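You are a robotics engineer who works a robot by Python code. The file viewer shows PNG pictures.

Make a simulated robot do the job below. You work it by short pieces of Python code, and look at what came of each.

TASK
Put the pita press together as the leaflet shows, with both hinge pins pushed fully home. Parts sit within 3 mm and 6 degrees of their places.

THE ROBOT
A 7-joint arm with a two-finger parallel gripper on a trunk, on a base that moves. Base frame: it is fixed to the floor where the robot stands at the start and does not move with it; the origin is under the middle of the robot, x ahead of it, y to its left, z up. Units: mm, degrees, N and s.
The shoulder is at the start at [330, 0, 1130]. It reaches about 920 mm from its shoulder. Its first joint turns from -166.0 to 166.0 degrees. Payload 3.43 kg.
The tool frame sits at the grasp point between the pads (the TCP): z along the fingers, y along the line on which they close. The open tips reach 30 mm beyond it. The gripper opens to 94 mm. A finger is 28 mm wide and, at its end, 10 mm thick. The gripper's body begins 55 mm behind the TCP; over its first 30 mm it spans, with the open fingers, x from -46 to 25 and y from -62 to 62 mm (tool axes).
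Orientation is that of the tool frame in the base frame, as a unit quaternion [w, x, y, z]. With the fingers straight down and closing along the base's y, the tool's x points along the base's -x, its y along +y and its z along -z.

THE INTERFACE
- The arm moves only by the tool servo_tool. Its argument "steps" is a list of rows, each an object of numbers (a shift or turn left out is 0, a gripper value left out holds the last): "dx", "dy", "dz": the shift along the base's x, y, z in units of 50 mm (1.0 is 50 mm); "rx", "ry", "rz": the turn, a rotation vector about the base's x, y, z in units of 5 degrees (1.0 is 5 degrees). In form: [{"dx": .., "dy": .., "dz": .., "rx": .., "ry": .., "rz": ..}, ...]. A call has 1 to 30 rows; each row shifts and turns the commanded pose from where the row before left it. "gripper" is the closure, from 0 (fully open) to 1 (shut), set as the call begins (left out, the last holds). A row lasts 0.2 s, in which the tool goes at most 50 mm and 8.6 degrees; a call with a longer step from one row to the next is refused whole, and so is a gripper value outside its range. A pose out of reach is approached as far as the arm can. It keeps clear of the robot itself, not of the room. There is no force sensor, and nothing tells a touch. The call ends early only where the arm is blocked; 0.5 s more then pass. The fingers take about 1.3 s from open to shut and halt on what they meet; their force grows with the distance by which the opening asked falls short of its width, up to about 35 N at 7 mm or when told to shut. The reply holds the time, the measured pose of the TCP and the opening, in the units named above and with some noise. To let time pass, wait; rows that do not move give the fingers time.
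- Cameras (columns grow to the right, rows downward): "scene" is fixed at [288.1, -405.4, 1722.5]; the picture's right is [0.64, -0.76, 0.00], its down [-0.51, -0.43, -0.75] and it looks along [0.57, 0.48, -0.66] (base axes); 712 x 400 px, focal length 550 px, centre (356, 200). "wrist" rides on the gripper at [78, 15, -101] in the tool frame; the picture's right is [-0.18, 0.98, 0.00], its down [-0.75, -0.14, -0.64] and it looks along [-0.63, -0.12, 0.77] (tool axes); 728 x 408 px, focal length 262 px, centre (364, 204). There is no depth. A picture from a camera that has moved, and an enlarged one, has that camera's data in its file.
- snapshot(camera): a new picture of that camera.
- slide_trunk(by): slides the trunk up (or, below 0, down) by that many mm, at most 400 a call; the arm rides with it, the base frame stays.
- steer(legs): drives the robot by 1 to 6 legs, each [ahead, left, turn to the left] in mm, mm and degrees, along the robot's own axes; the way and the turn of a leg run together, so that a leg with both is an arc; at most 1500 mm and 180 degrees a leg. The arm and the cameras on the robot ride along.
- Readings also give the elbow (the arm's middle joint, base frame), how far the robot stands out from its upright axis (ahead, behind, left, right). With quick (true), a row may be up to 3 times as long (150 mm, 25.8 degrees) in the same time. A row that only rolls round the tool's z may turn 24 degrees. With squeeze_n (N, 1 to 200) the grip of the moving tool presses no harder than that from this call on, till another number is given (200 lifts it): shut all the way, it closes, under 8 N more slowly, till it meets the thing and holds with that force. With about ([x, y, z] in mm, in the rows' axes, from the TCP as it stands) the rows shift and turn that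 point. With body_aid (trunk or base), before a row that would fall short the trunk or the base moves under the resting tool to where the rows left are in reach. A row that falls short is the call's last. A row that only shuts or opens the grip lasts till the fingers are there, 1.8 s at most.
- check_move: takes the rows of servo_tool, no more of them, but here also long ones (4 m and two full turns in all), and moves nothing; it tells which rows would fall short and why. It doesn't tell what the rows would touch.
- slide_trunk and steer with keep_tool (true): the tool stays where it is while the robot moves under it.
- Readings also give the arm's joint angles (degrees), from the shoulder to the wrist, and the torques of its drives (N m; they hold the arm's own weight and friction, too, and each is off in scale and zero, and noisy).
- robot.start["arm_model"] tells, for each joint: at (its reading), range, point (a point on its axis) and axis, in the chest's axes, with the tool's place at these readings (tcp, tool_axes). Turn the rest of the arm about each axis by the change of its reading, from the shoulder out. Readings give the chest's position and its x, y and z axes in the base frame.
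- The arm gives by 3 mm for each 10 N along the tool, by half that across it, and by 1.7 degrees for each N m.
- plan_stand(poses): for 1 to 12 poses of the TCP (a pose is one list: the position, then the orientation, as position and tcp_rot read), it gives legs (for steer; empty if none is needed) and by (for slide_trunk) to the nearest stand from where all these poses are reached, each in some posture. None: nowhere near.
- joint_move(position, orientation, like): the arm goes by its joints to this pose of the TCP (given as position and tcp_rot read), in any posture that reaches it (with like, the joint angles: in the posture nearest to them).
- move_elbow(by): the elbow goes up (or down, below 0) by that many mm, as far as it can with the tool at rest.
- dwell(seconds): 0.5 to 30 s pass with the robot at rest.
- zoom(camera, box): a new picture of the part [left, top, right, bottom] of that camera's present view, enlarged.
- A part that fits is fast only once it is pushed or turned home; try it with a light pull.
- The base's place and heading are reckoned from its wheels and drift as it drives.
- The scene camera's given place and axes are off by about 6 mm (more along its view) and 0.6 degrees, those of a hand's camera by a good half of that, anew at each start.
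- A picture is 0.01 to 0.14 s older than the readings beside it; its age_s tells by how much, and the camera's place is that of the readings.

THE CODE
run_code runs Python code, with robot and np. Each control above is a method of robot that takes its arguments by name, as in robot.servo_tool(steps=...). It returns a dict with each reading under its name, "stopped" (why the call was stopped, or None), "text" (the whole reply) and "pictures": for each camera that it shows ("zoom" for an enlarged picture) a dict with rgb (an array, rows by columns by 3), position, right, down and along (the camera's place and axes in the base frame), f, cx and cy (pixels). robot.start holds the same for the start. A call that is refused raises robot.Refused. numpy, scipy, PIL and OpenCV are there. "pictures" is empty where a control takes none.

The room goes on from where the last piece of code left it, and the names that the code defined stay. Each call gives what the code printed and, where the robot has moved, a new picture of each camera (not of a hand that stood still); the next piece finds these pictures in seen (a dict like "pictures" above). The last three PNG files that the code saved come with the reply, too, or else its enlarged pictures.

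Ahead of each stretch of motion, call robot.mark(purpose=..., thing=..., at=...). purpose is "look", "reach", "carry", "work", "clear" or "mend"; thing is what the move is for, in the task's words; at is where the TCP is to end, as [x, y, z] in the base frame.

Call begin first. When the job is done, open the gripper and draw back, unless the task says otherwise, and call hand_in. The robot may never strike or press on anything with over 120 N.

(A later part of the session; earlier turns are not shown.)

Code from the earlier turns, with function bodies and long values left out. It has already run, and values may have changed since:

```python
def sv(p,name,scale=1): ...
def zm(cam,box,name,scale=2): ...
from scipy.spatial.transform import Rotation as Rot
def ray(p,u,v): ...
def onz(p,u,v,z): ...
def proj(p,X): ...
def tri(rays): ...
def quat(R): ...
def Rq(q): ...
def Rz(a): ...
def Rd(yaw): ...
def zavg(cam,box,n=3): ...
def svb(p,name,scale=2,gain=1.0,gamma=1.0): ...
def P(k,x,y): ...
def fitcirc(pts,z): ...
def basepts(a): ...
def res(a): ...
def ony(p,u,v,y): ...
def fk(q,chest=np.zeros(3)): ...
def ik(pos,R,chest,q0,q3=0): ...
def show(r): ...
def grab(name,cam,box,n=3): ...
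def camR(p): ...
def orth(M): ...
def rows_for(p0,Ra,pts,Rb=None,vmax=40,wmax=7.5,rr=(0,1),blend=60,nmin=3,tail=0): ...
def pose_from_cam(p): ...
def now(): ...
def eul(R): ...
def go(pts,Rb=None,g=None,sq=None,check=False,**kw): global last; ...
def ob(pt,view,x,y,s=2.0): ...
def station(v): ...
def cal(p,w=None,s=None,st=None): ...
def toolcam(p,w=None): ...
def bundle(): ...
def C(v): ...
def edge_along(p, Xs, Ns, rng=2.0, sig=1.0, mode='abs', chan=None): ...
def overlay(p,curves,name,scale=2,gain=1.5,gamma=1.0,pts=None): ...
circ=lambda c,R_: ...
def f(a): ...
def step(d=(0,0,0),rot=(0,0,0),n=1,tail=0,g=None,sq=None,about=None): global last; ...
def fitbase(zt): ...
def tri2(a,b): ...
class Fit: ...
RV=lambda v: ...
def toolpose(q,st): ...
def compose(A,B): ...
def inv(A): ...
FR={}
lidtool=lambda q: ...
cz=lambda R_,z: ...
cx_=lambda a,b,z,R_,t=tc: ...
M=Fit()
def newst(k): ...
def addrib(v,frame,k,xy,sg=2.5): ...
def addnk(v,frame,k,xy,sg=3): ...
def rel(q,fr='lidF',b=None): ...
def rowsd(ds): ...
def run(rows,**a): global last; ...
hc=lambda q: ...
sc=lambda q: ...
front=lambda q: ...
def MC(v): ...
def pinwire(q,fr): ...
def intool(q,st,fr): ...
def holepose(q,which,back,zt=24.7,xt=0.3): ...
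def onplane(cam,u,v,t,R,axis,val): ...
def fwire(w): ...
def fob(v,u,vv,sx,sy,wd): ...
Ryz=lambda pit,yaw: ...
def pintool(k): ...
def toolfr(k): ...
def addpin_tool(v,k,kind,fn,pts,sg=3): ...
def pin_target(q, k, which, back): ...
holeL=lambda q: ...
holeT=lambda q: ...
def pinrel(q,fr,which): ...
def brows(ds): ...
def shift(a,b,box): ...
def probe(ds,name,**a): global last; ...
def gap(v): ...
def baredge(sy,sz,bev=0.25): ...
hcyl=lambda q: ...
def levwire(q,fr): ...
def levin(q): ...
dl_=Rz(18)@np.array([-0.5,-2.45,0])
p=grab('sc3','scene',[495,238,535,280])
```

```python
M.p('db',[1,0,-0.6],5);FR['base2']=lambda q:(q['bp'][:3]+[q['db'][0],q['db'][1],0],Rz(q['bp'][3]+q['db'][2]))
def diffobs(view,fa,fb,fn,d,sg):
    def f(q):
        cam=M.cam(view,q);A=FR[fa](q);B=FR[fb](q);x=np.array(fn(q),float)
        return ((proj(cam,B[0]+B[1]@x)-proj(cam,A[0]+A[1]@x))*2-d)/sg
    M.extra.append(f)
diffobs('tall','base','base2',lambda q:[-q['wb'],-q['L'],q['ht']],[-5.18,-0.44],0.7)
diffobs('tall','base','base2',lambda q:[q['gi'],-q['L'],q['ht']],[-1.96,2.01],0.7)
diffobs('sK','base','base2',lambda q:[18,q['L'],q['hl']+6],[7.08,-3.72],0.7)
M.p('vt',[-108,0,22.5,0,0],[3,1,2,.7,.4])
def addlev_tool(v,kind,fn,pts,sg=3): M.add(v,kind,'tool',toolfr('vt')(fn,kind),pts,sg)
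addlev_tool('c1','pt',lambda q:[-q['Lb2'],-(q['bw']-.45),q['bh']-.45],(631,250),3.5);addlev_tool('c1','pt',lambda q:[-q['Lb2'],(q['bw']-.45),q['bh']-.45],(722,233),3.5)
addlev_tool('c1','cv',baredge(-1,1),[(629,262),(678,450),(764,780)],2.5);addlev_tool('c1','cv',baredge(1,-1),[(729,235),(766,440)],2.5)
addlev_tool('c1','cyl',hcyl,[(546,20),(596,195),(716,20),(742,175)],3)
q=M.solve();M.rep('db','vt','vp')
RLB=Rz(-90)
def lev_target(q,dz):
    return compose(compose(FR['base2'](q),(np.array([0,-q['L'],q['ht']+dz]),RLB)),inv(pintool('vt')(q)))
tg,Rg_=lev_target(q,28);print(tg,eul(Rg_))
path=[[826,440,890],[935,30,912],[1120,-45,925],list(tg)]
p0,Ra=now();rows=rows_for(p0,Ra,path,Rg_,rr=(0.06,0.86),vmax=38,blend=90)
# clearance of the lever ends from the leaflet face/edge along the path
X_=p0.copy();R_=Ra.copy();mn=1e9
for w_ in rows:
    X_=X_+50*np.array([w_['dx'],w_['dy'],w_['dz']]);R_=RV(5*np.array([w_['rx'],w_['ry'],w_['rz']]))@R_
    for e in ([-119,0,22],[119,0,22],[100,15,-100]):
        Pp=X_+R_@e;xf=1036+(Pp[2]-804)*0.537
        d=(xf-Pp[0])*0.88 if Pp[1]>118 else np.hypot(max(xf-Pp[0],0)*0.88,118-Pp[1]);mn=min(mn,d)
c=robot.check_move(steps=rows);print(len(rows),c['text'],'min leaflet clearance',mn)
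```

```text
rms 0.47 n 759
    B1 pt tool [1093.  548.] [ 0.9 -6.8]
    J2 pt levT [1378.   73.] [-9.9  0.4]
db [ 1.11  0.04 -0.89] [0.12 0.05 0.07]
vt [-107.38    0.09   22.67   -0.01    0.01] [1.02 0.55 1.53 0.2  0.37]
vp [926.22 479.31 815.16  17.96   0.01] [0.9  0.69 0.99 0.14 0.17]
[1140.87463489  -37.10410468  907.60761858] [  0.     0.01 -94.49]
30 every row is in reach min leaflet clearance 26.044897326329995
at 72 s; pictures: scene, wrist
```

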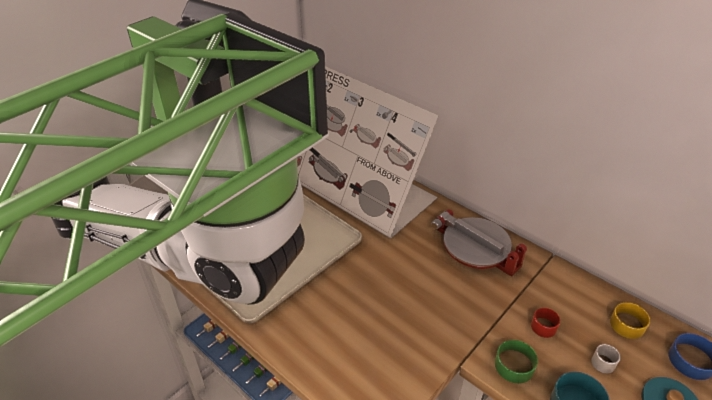

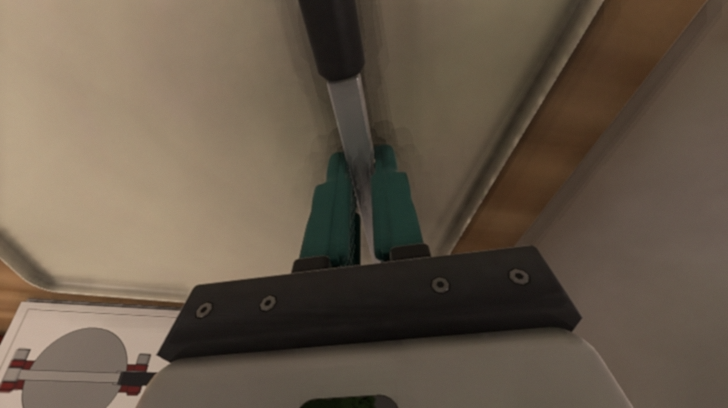

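```python
def clear(rows,p0,Ra):
    X_=p0.copy();R_=Ra.copy();mn=[(1e9,)]*3
    for w_ in rows:
        X_=X_+50*np.array([w_['dx'],w_['dy'],w_['dz']]);R_=RV(5*np.array([w_['rx'],w_['ry'],w_['rz']]))@R_
        for i,e in enumerate(([-119,0,22],[119,0,22],[100,15,-100])):
            Pp=X_+R_@e;xf=1036+(Pp[2]-804)*0.537
            d=(xf-Pp[0])*0.88 if Pp[1]>118 else np.hypot(max(xf-Pp[0],0)*0.88,118-Pp[1])
            if d<mn[i][0]: mn[i]=(round(d),Pp.round())
    return mn
print(clear(rows,p0,Ra))
path=[[826,440,890],[925,10,912],[1125,-60,925],list(tg)]
rows=rows_for(p0,Ra,path,Rg_,rr=(0.05,0.88),vmax=40,wmax=8,blend=90)
c=robot.check_move(steps=rows);cl=clear(rows,p0,Ra);print(len(rows),c['text'],cl)
if 'every row' in c['text'] and min(x[0] for x in cl)>=25:
    r=run(rows)
    p=grab('d0','wrist',None)
    p=grab('d1','wrist',[235,0,490,145]);svb(p,'a.png',2,1.9,0.8)
    p=grab('sd','scene',[420,180,540,285]);svb(p,'b.png',2,1.5,0.8)
    p=grab('sd2','scene',[495,228,545,273]);svb(p,'c.png',2,1.5,0.8)
```

```text
[(75, array([992., 160., 880.])), (26, array([1086.,   92.,  899.])), (57, array([1164.,   61., 1008.]))]
27 every row is in reach [(79, array([986., 186., 878.])), (36, array([1150.,   82.,  886.])), (57, array([1164.,   61., 1008.]))]
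t 77.4 pos [1139.7, -36.5, 909.0] rot [0.001, 0.734, 0.679, -0.002] w 13.2 stopped None
  q [-34.1, 78.8, 92.2, 68.4, -80.6, -83.9, 59.7] tau [0.74, 22.05, -10.18, 0.82, -0.76, -0.11, -0.1] elbow [885.4, 175.2, 1156.5] base [236.4, -0.9, 0.1] chest [567.6, 0.3, 1229.3]
  cam-pose [1140.5   -35.48  910.39] [ -0.14  -0.11 -94.47]
at 77 s; pictures: scene, wrist, a.png, b.png, c.png
```

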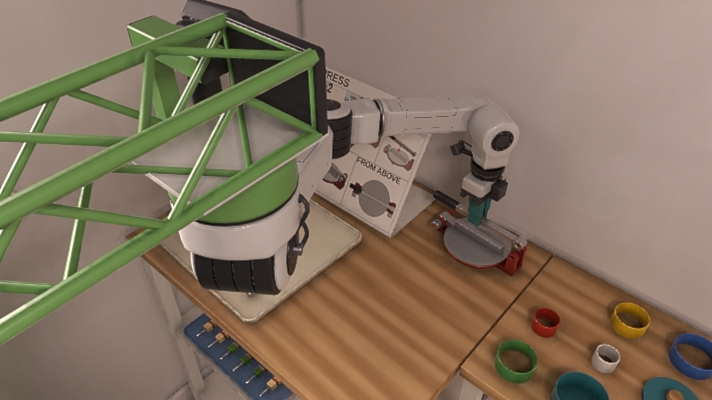

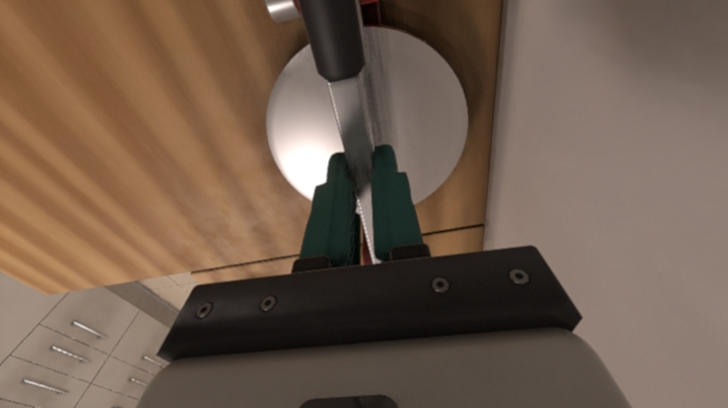

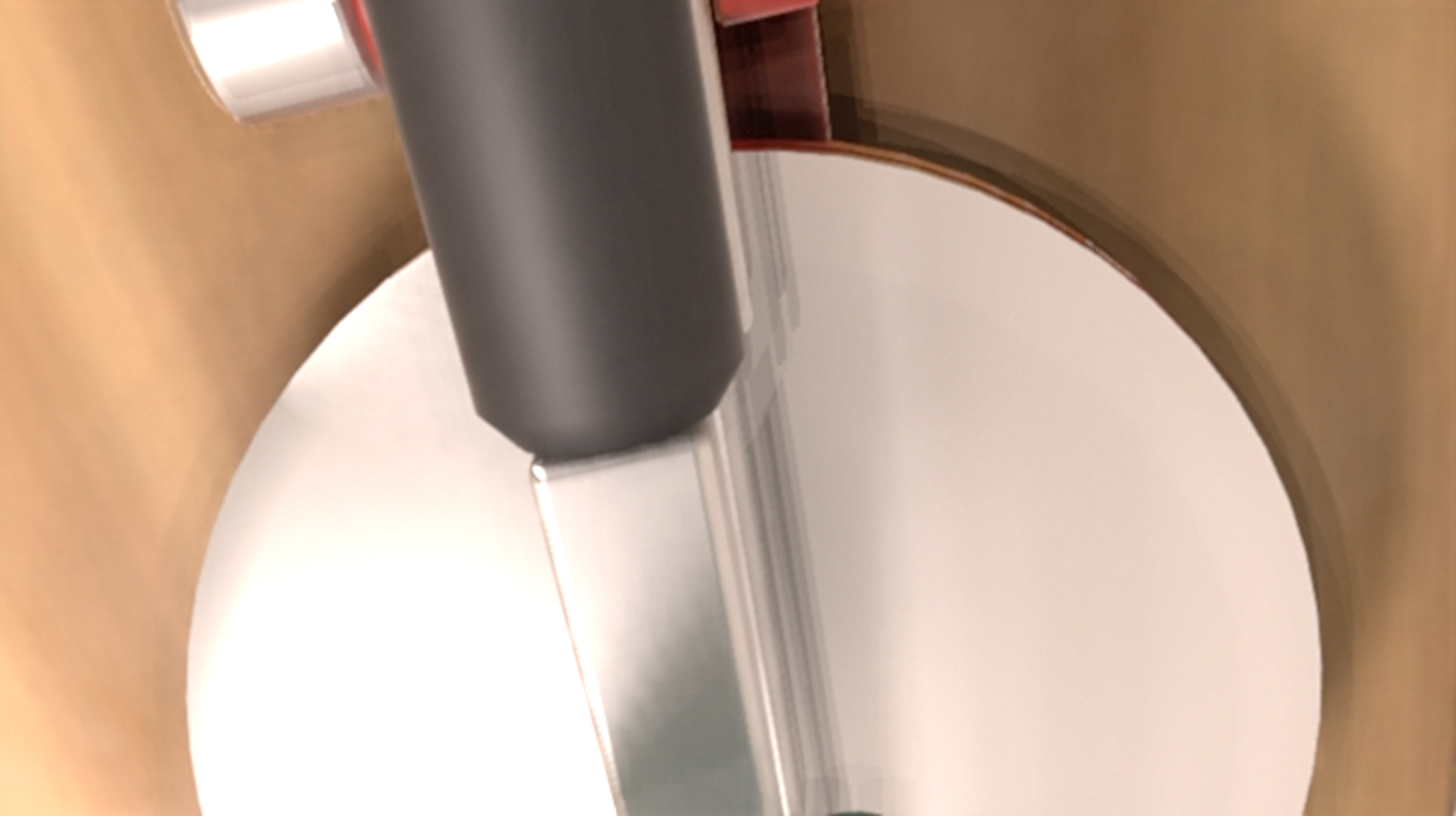

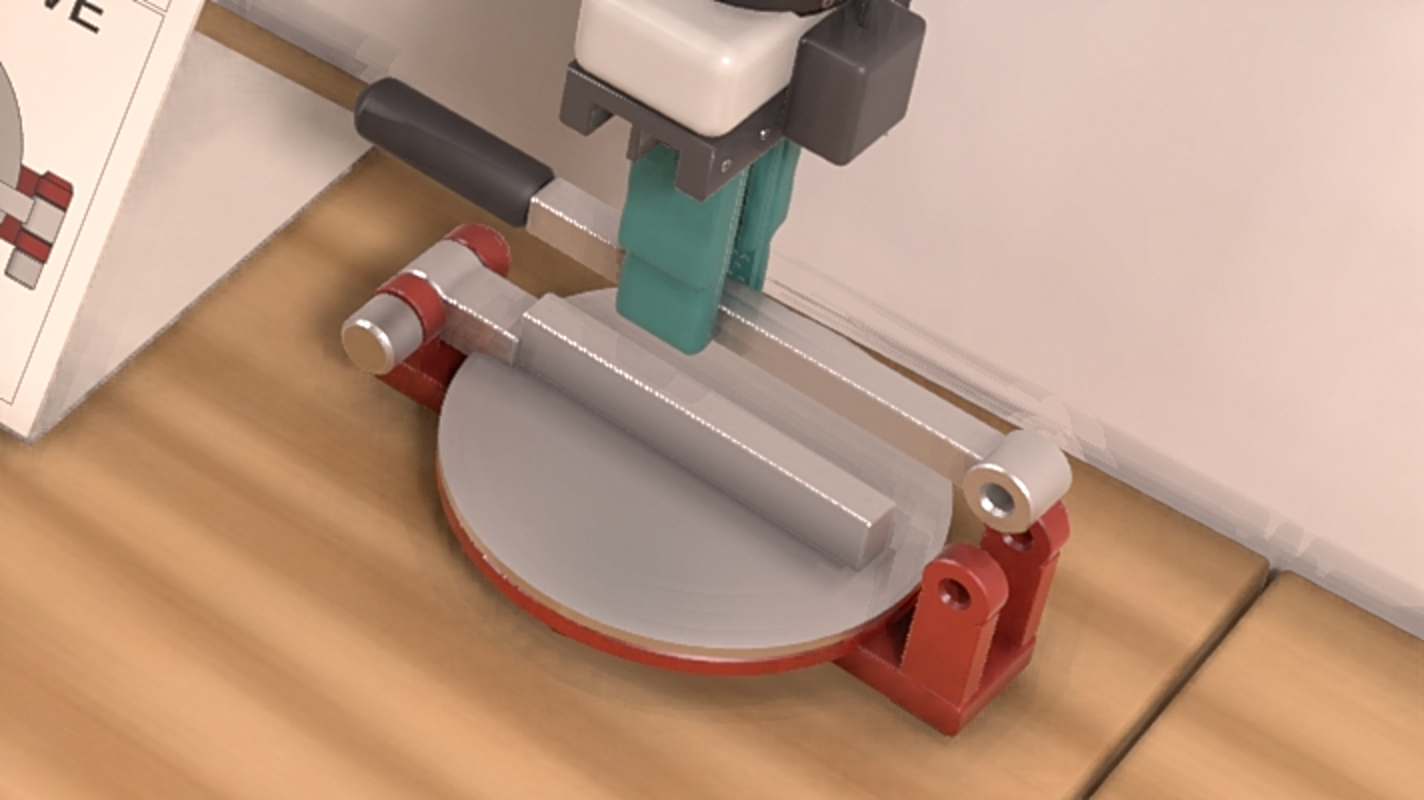

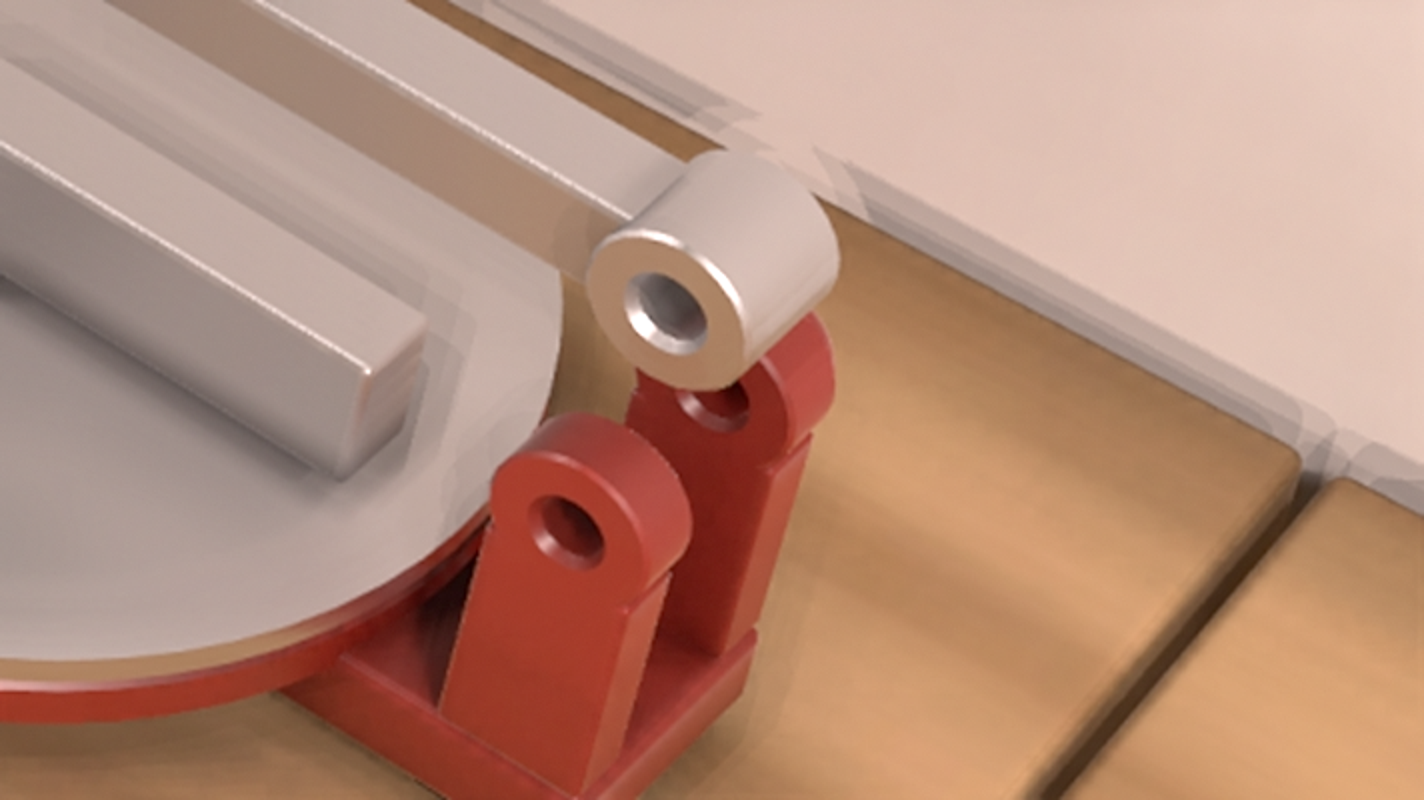

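```python
p=grab('d2','wrist',[340,200,400,268]);svb(p,'a.png',2,2.4,0.7)
p=grab('d3','wrist',[250,90,490,225]);svb(p,'b.png',2,1.6,0.9)
```

```text
at 77 s; pictures: a.png, b.png
```

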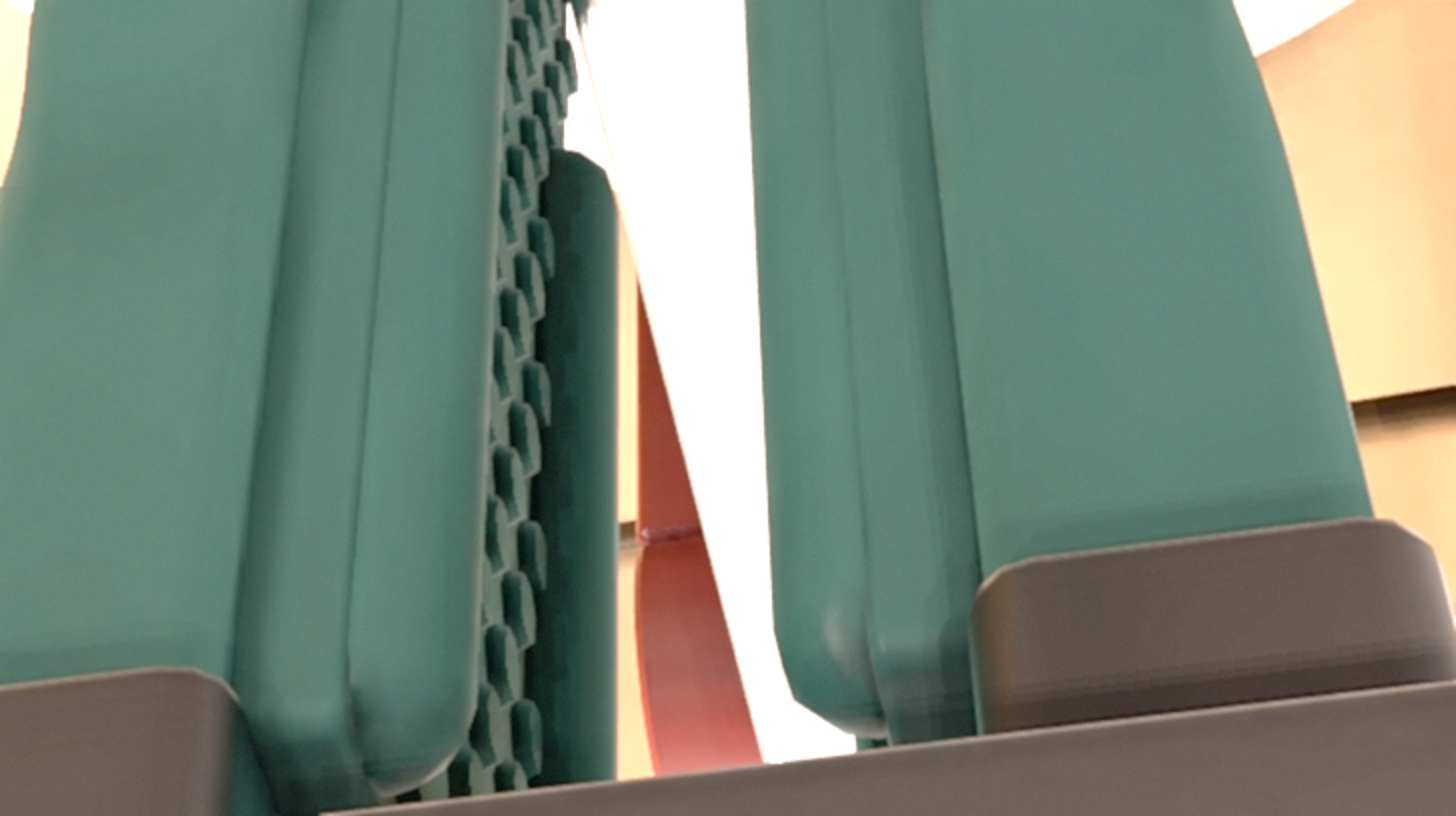

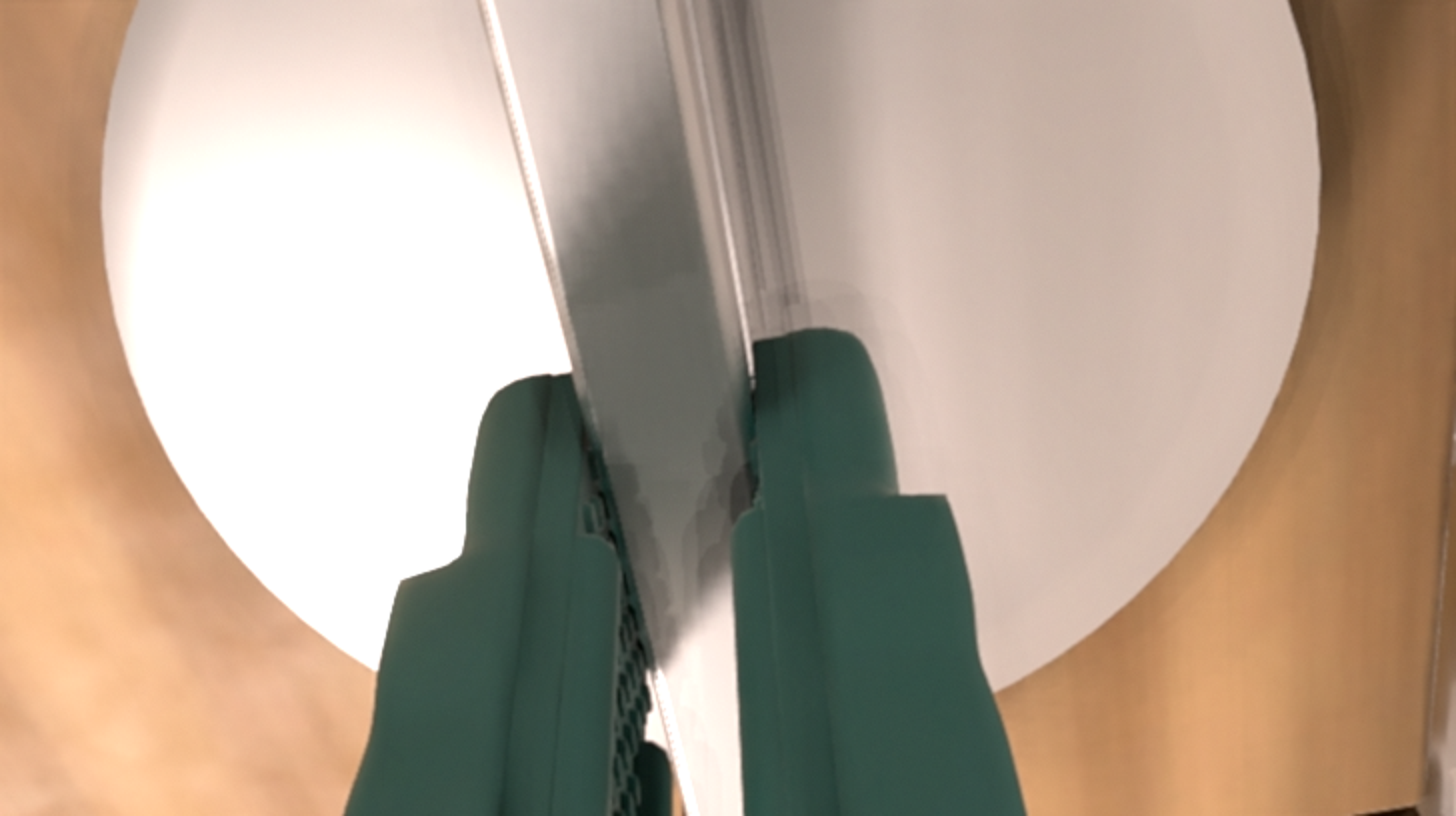

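```python
newst('d');FR['levd']=lambda q:compose(toolpose(q,'d'),pintool('vt')(q))
M.p('lb2',[0,0,0],1.5);FR['lidB2']=lambda q:compose(FR['base2'](q),(np.array([q['lb2'][0],q['lb2'][1],0]),Rz(q['lb2'][2])))
dn=np.linspace(-1.2,np.pi+0.3,100)
def addtall(v,post,rim):
    M.add(v,'cv','base2',lambda q:[[-q['wb'],-q['L']+9.8,-6],[-q['wb'],-q['L']+9.8,28]],post,5)
    M.add(v,'cv','base2',lambda q:cx_(-q['wb'],-q['L'],q['ht'],q['Rc']-.5,dn),rim,3)
addtall('d2',[(638,300),(638,500)],[(636,620),(643,720),(654,772)])
addlev_tool('d2','cv',baredge(-1,1),[(640,290),(763,760)],3)
addlev_tool('d1','cv',baredge(-1,1),[(533,490),(617,810)],3)
addlev_tool('d1','cyl',hcyl,[(368,15),(473,400),(693,20),(741,340)],3)
M.add('d1','cv','lidB2',lambda q:cz(q['Rd'],q['td']),[(187,690),(300,364),(850,156),(1100,255),(1270,450),(1322,680)],4)
M.add('d3','cv','lidB2',lambda q:cz(q['Rd'],q['td']),[(101,200),(200,511),(370,668),(1321,190),(1200,527),(1010,686)],4)
M.add('d1','cv','base2',lambda q:[[q['wb'],70,q['zb']-.5],[q['wb'],100,q['zb']-.5]],[(819,12),(832,138)],3)
M.add('d1','cyl','base2',lambda q:([-20,q['L'],q['hl']],[20,q['L'],q['hl']],q['Rc']),[(730,25),(812,6)],4)
M.add('sa','cv','lidB2',lambda q:cz(q['Rd'],q['td']),[(393,385),(645,199),(993,440),(745,623)],3)
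addrib('sa','lidB2','ribNR',[492,233]);addrib('sa','lidB2','ribNL',[524,208]);addrib('sa','lidB2','ribFR',[897,480]);addrib('sa','lidB2','ribFL',[924,452])
M.add('sd2','pt','base2',lambda q:[-q['wb'],-q['L'],q['ht']],[566,531],2)
M.add('sd2','pt','levd',lambda q:[0,-q['wn'],0],[665,313],2)
M.add('sd','pt','levd',lambda q:[-q['Lb2'],-(q['bw']-.45),q['bh']-.45],[532,199],3)
M.add('sd','cyl','levd',hcyl,[(470,122),(440,183)],3)
M.add('sd2','cv','levd',baredge(1,1),[(420,5),(670,152)],3);M.add('sd2','cv','levd',baredge(-1,-1),[(120,5),(550,264)],4)
M.add('sd2','cv','levd',baredge(-1,1),[(265,3),(620,211)],4)
q=M.solve();M.rep('db','vt','std','lb2','bh','bw','hr','ht')
def levrel(q,fr):
    A=compose(inv(FR['base2'](q)),FR[fr](q));e=A[0]-[0,-q['L'],q['ht']]
    return np.r_[e,A[0]+A[1]@[-107,0,0]-[0,0,q['ht']],Rot.from_matrix(A[1]@RLB.T).as_rotvec(degrees=True)]
print(*M.err(lambda q:levrel(q,'levd')),sep='\n')
```

```text
rms 0.48 n 823
    base cv base [342. 345.] [ 0.9  2.   1.3 -2.   0.7 -4.1]
    B1 pt tool [1093.  548.] [ 1.  -6.8]
    J2 pt levT [1378.   73.] [-10.1   0.4]
    A2 pt levT [630. 135.] [-8.  -0.8]
db [ 1.11  0.04 -0.89] [0.11 0.05 0.06]
vt [-108.4    -0.23   22.6    -0.11    0.06] [0.44 0.26 0.82 0.1  0.21]
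std [-0.24 -0.79 -0.38 -0.    0.01 -0.02] [0.41 0.4  0.51 0.11 0.11 0.09]
lb2 [-0.8   0.27 -0.28] [0.2  0.23 0.38]
bh [6.61] [0.19]
bw [6.98] [0.09]
hr [26.22] [0.38]
ht [34.82] [0.39]
[-1.15 -0.52 30.68 -0.92 10.57 30.35 -0.18  0.15 -0.12]
[0.23 0.28 0.35 0.19 0.29 0.4  0.2  0.11 0.1 ]
at 77 s; pictures: none, as the robot has not moved
```

```python
ax=Rz(q['bp'][3]+q['db'][2])
r=run(brows([(0.55,0.25,-2.5),(0.55,0.25,-3),(0,0,-2)]))
p=grab('e2','wrist',[340,200,400,268]);svb(p,'a.png',2,2.4,0.7)
p=grab('e1','wrist',[235,0,490,145]);svb(p,'b.png',2,1.9,0.8)
p=grab('se2','scene',[495,228,545,273]);svb(p,'c.png',2,1.5,0.8)
print(shift('sd2','se2',[600,250,730,380]))
```

```text
t 78.5 pos [1140.7, -35.4, 902.0] rot [0.0, 0.734, 0.679, -0.002] w 13.2 stopped None
  q [-33.9, 78.1, 92.4, 67.7, -80.0, -83.3, 60.0] tau [0.76, 21.88, -10.13, 0.01, -0.74, -0.07, -0.11] elbow [890.0, 172.4, 1152.9] base [236.4, -0.9, 0.1] chest [567.5, 0.4, 1229.3]
  cam-pose [1140.2   -35.97  902.29] [ -0.17  -0.03 -94.36]
[-16.31  40.     0.88]
at 78 s; pictures: scene, wrist, a.png, b.png, c.png
```

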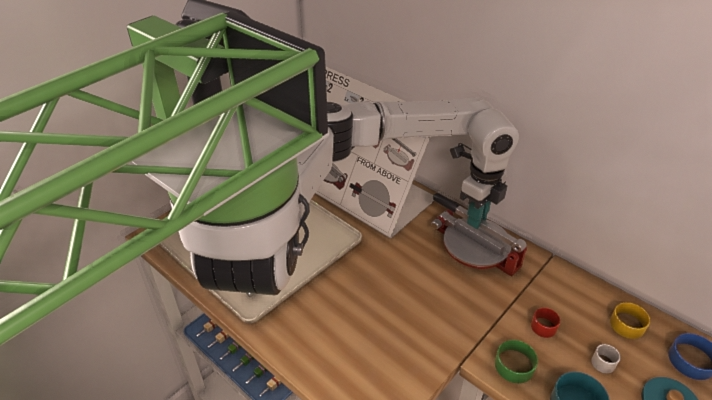

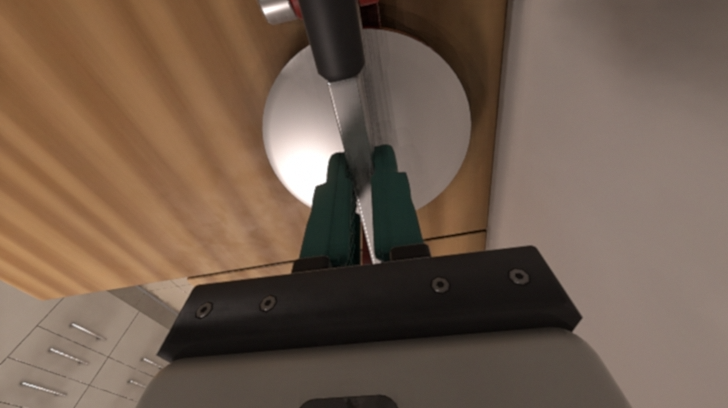

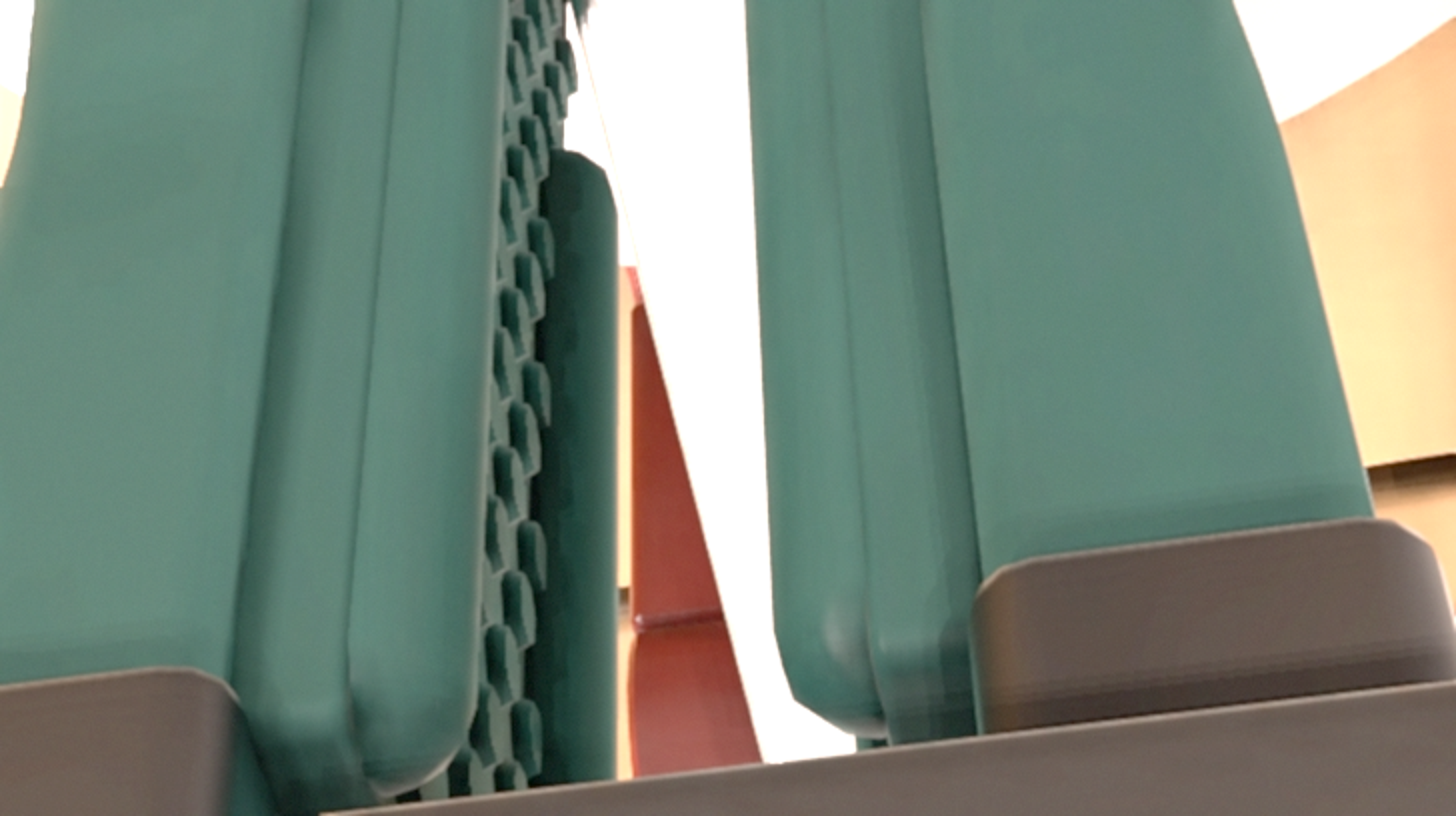

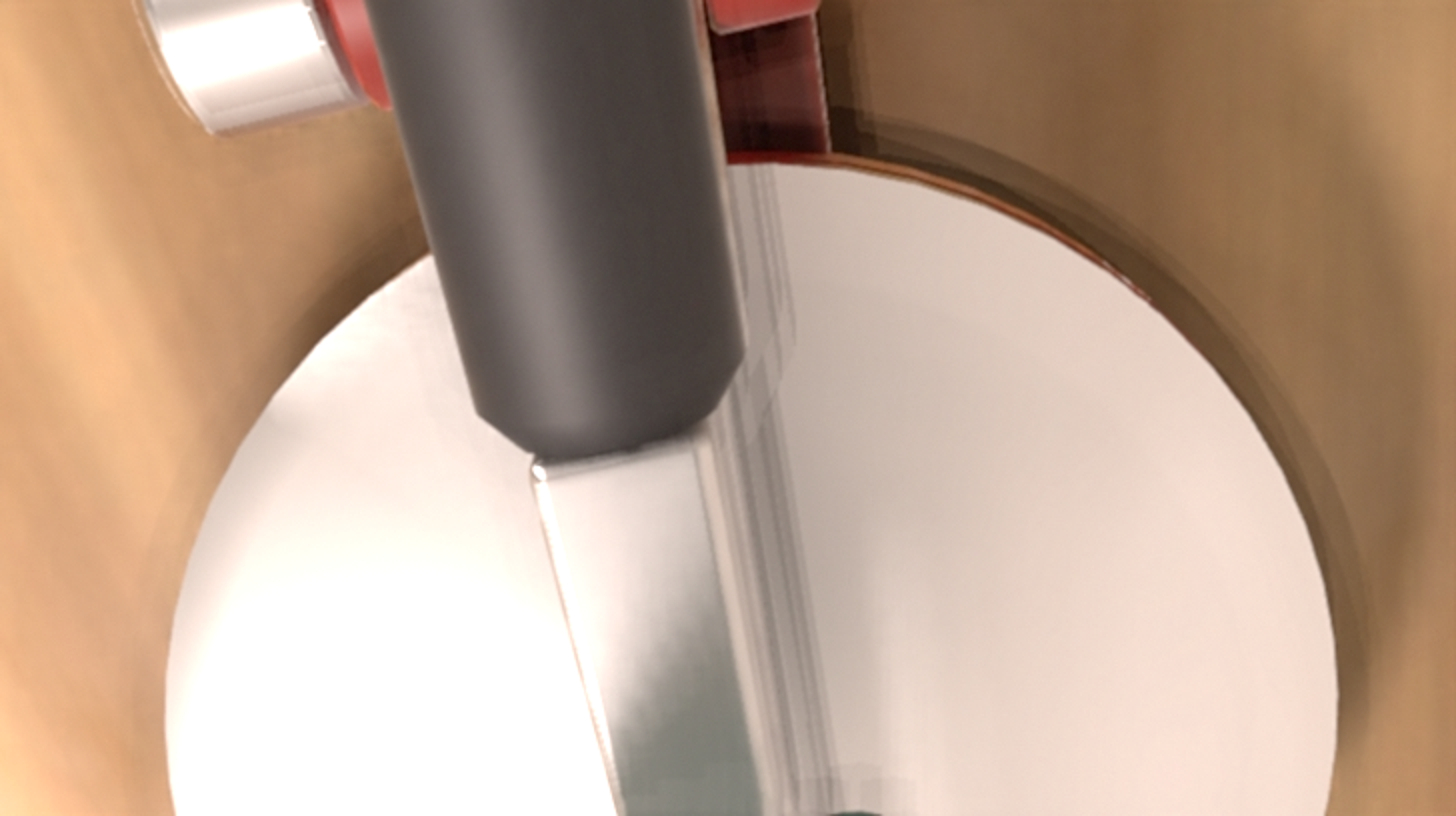

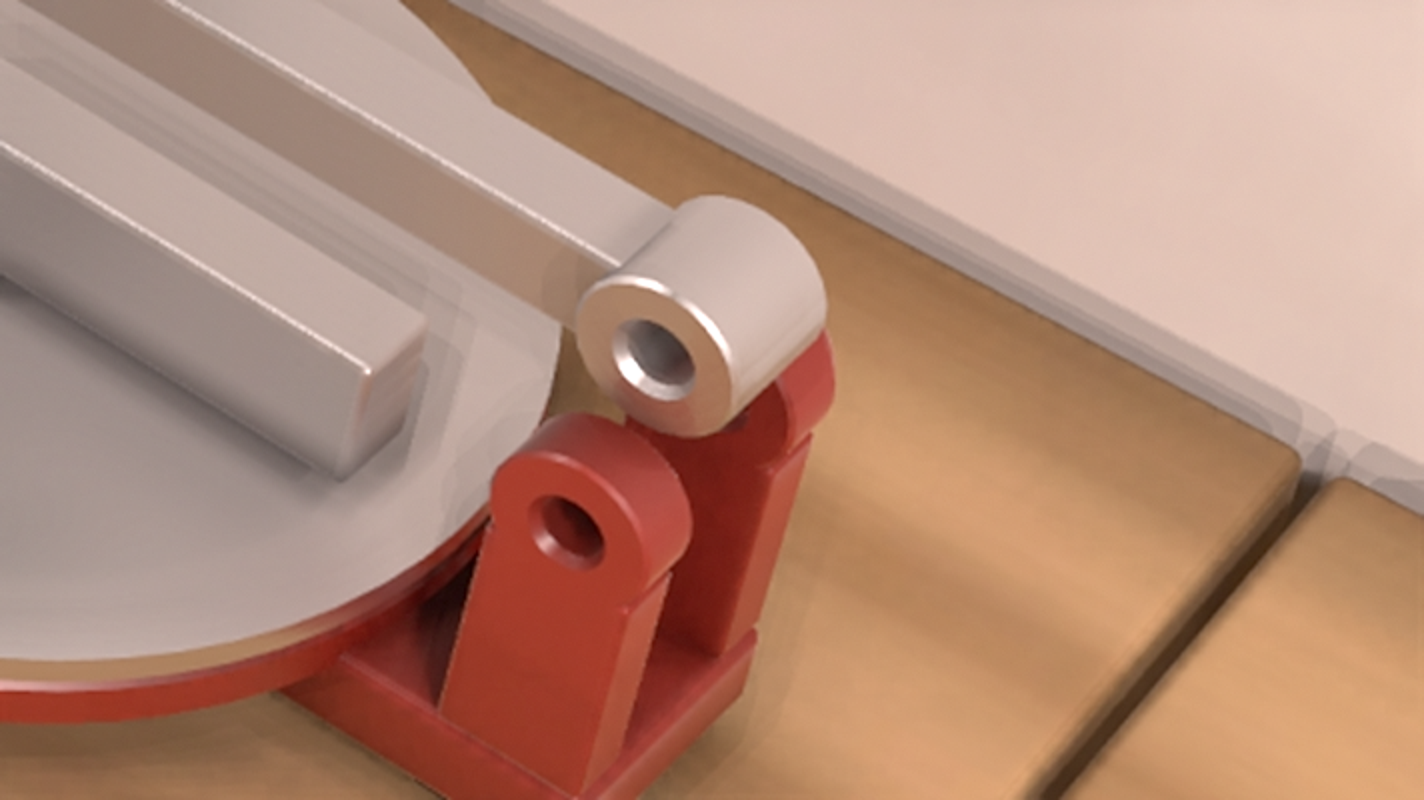

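```python
newst('e');FR['leve']=lambda q:compose(toolpose(q,'e'),pintool('vt')(q))
addtall('e2',[(632,330),(632,590)],[(629,700),(632,772)])
M.add('e1','cv','lidB2',lambda q:cz(q['Rd'],q['td']),[(165,710),(300,367),(850,169),(1100,267),(1270,446),(1338,700)],4)
M.add('e1','cv','base2',lambda q:[[q['wb'],70,q['zb']-.5],[q['wb'],100,q['zb']-.5]],[(818,20),(831,150)],3)
M.add('e1','cyl','base2',lambda q:([-20,q['L'],q['hl']],[20,q['L'],q['hl']],q['Rc']),[(725,33),(810,13)],4)
M.add('se2','pt','leve',lambda q:[0,-q['wn'],0],[654,359.5],2)
q=M.solve(detail=3);print(*M.err(lambda q:levrel(q,'leve')),sep='\n');print(levrel(q,'levd').round(2))
```

```text
rms 0.47 n 845
[-0.66 -0.5  22.22 -0.47 10.61 22.16 -0.03  0.15 -0.1 ]
[0.24 0.26 0.41 0.19 0.26 0.54 0.23 0.11 0.11]
[-1.14 -0.56 30.66 -0.9  10.55 30.35 -0.17  0.16 -0.13]
at 78 s; pictures: none, as the robot has not moved
```

```python
r=run(brows([(0.6,0.45,-1),(0,0,-3),(0,0,-5),(0,0,-5),(0,0,-4.3),(0,0,-3),(0,0,-1.5)]))
p=grab('f1','wrist',[235,0,490,145]);svb(p,'b.png',2,1.9,0.8)
p=grab('sf2','scene',[495,228,545,273]);svb(p,'c.png',2,1.5,0.8)
p=grab('sf','scene',[420,180,540,285]);svb(p,'a.png',2,1.5,0.8)
print('fork',shift('se2','sf2',[480,440,640,700]),'lever in hand',shift('e1','f1',[480,350,720,520]))
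```

```text
t 80.2 pos [1140.6, -34.5, 878.7] rot [0.0, 0.734, 0.679, -0.002] w 13.2 stopped None
  q [-33.5, 77.6, 94.7, 66.4, -80.6, -80.9, 60.4] tau [0.89, 22.8, -10.47, 0.26, -0.8, -0.15, -0.01] elbow [889.4, 169.5, 1142.1] base [236.4, -0.9, 0.1] chest [566.6, 0.9, 1225.1]
  cam-pose [1140.88  -35.24  879.67] [ -0.18  -0.09 -94.44]
fork [-0.2  -0.04  0.93] lever in hand [-0.32 -0.06  1.  ]
at 80 s; pictures: scene, wrist, b.png, c.png, a.png
```

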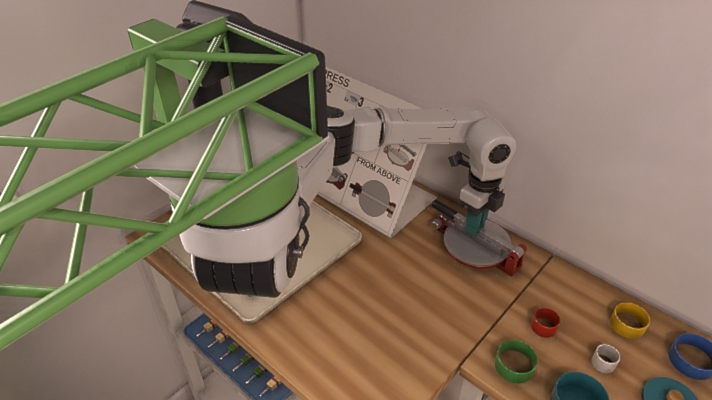

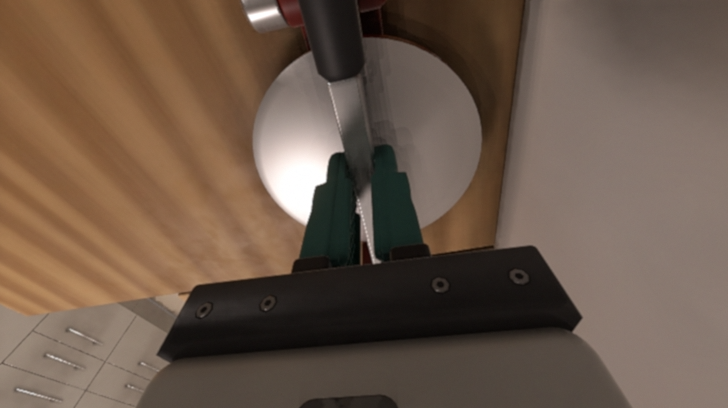

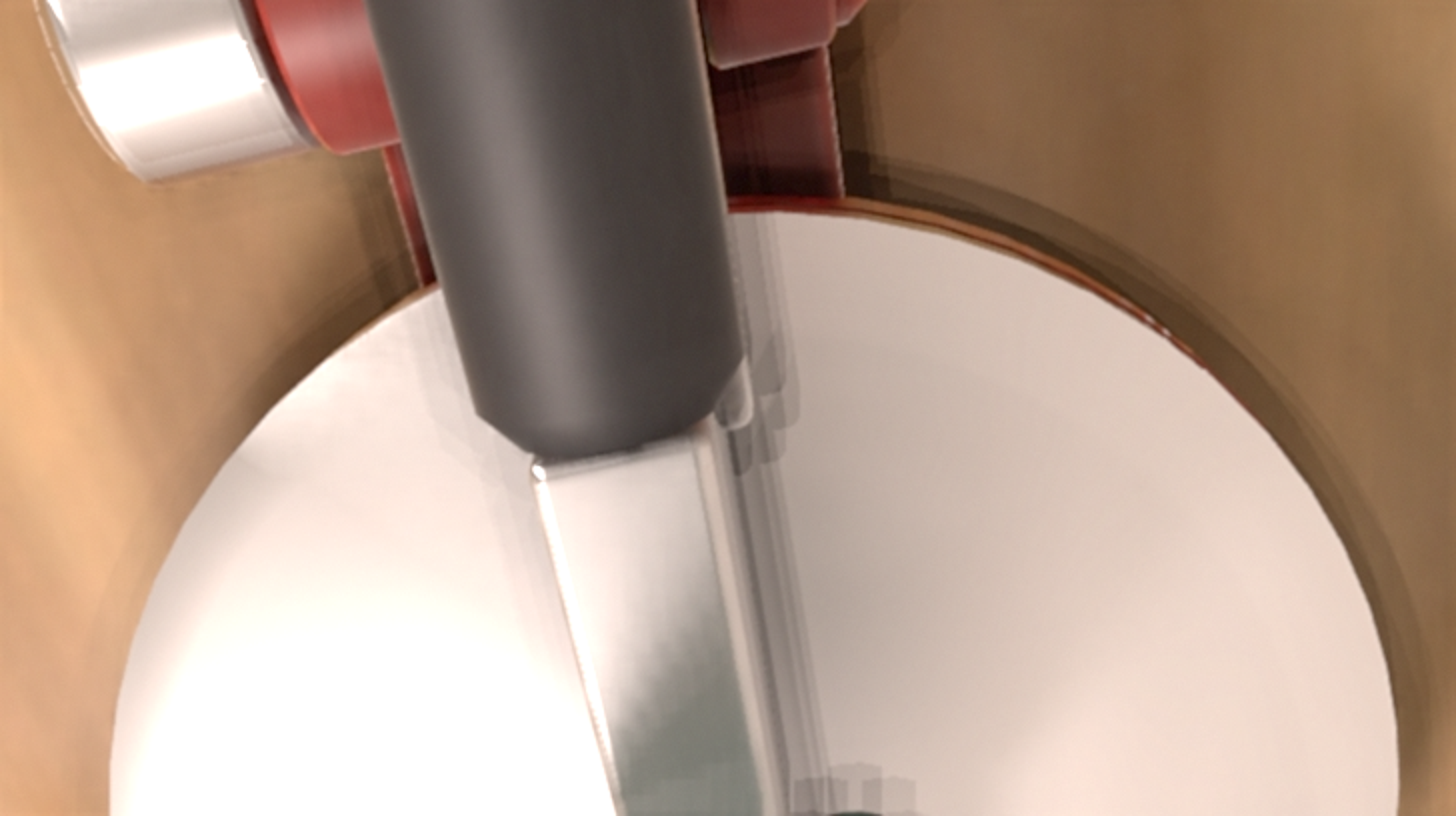

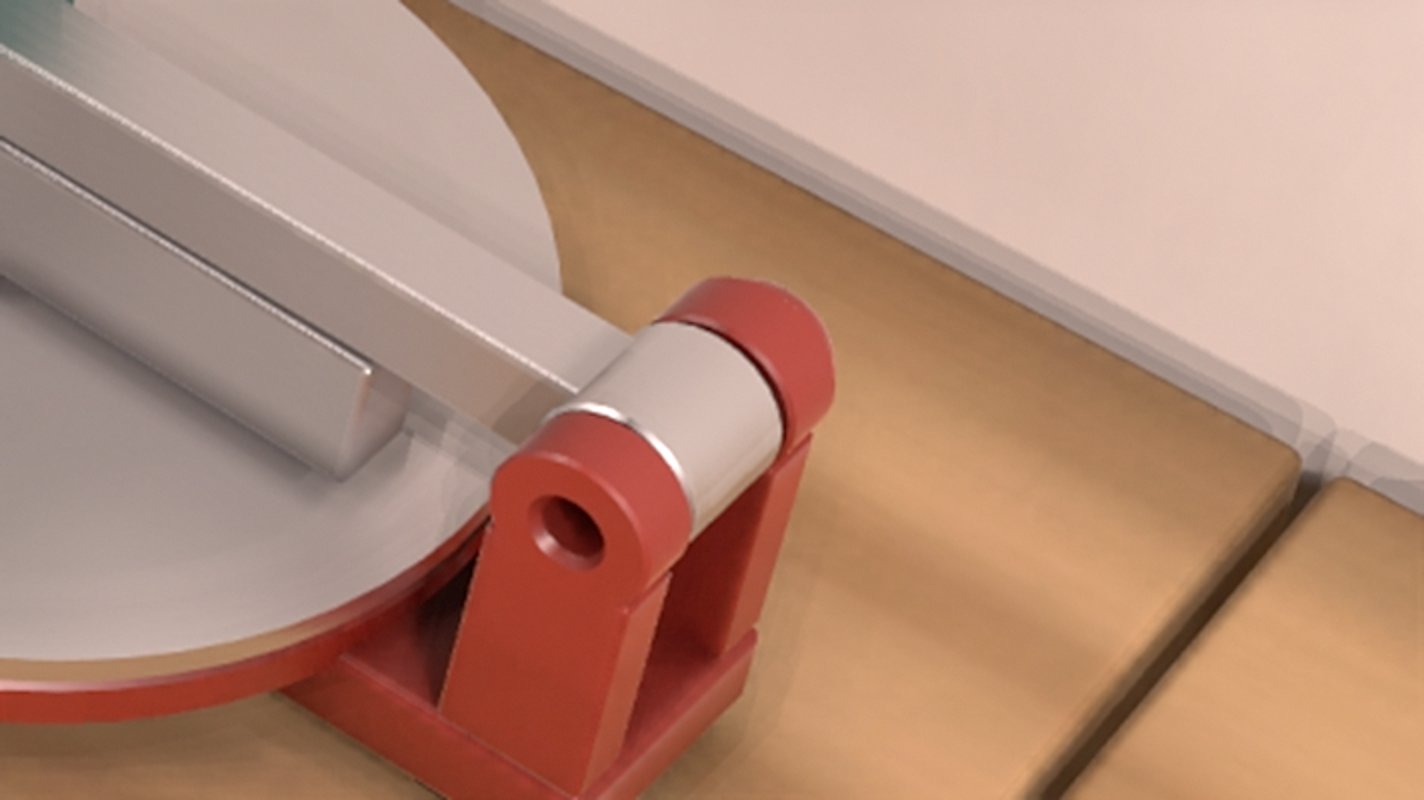

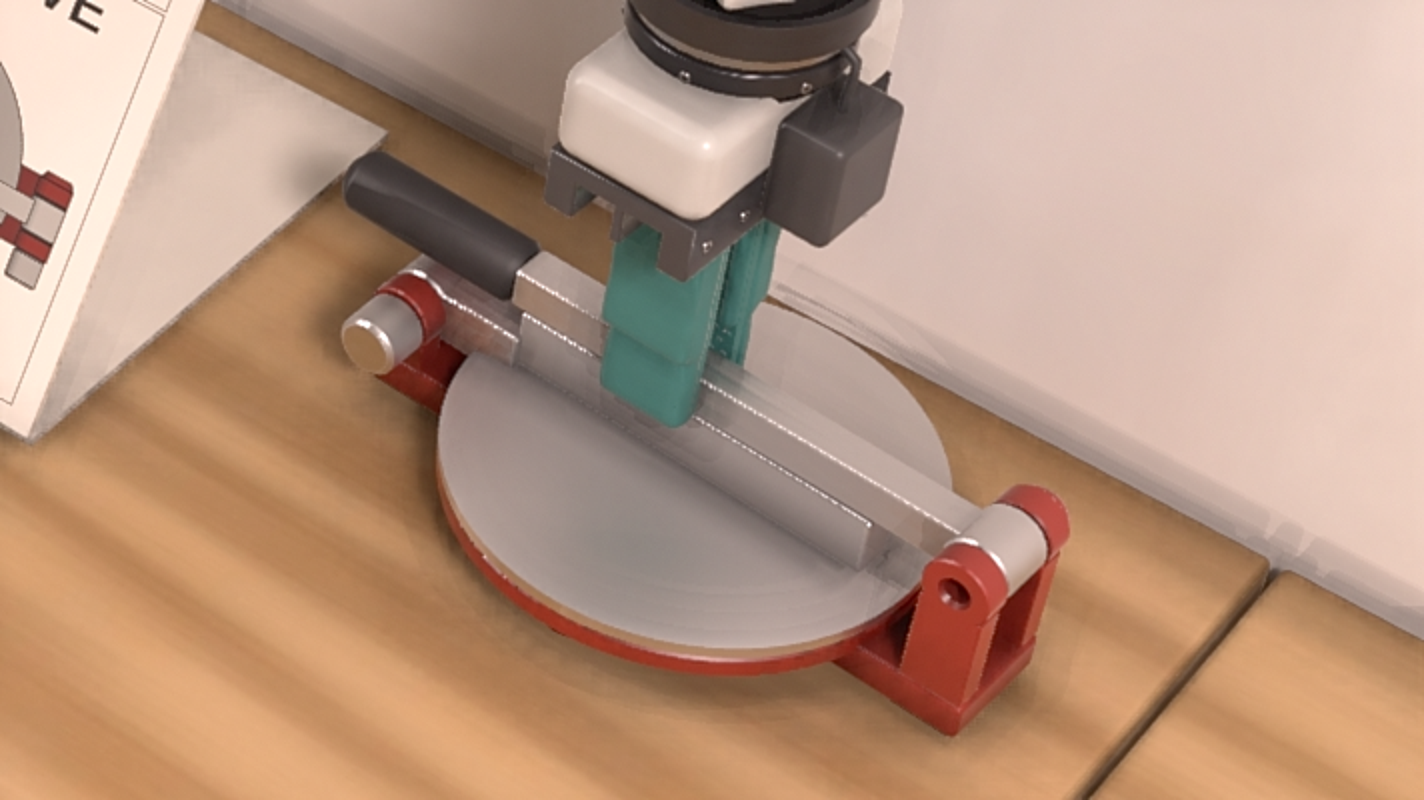

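```python
newst('f');FR['levf']=lambda q:compose(toolpose(q,'f'),pintool('vt')(q))
M.add('f1','cv','lidB2',lambda q:cz(q['Rd'],q['td']),[(110,790),(300,382),(850,216),(1100,297),(1270,437),(1398,770)],4)
M.add('f1','cv','base2',lambda q:[[q['wb'],70,q['zb']-.5],[q['wb'],100,q['zb']-.5]],[(830,50),(845,195)],3)
M.add('f1','cv','base2',lambda q:[[-q['wb'],70,q['zb']-.5],[-q['wb'],100,q['zb']-.5]],[(383,152),(420,286)],3)
M.add('f1','cyl','base2',lambda q:([-20,q['L'],q['hl']],[20,q['L'],q['hl']],q['Rc']),[(725,68),(822,45),(345,154),(385,146)],4)
ecyl=lambda q:([0,-10,0],[0,10,0],q['Re'])
M.add('sf2','cyl','levf',ecyl,[(610,366),(735,487)],3);M.add('se2','cyl','leve',ecyl,[(650,238),(775,382)],3)
M.add('sf2','cyl','base2',lambda q:([-20,-q['L'],q['ht']],[20,-q['L'],q['ht']],q['Rc']),[(525,441),(685,297),(672,566)],3)
M.add('sf','pt','levf',lambda q:[-q['Lb2'],-(q['bw']-.45),q['bh']-.45],[518,274],3)
M.add('sf2','cv','levf',baredge(-1,1),[(10,52),(570,386)],4)
q=M.solve(detail=3);print(*M.err(lambda q:levrel(q,'levf')),sep='\n')
```

```text
rms 0.48 n 876
[-0.24  0.51  0.24 -0.1  11.6  -0.18 -0.22  0.18 -0.08]
[0.37 0.23 0.48 0.19 0.24 0.48 0.21 0.12 0.13]
at 80 s; pictures: none, as the robot has not moved
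```

```python
robot.mark(purpose='clear',thing='lever',at=[1141,-35,920])
r=run([dict(dx=0.0)],gripper=0.55)
p=grab('g1','wrist',[235,0,490,145]);svb(p,'b.png',2,1.9,0.8)
p=grab('sg2','scene',[495,228,545,273]);svb(p,'c.png',2,1.5,0.8)
print('eye',shift('sf2','sg2',[600,345,700,400]),'lever in wrist',shift('f1','g1',[480,350,720,520]))
q=M.vals();t,R=FR['pN'](q);print(t,q['pN'])
```

```text
t 81.2 pos [1140.8, -34.6, 878.3] rot [0.0, 0.734, 0.679, -0.002] w 42.2 stopped None
  q [-33.5, 77.6, 94.7, 66.3, -80.6, -80.9, 60.5] tau [0.6, 21.24, -9.42, 0.46, -0.86, -0.1, -0.06] elbow [888.7, 168.3, 1141.5] base [236.4, -0.9, 0.1] chest [566.5, 0.9, 1225.1]
  cam-pose [1141.16  -35.23  879.17] [ -0.19  -0.09 -94.44]
eye [3.08 1.19 0.99] lever in wrist [-2.41  2.31  0.95]
[706.2360212  238.45626596 814.41553861] [706.2360212  238.45626596 814.41553861  -7.16067168   7.83832785]
at 81 s; pictures: scene, wrist, b.png, c.png
```

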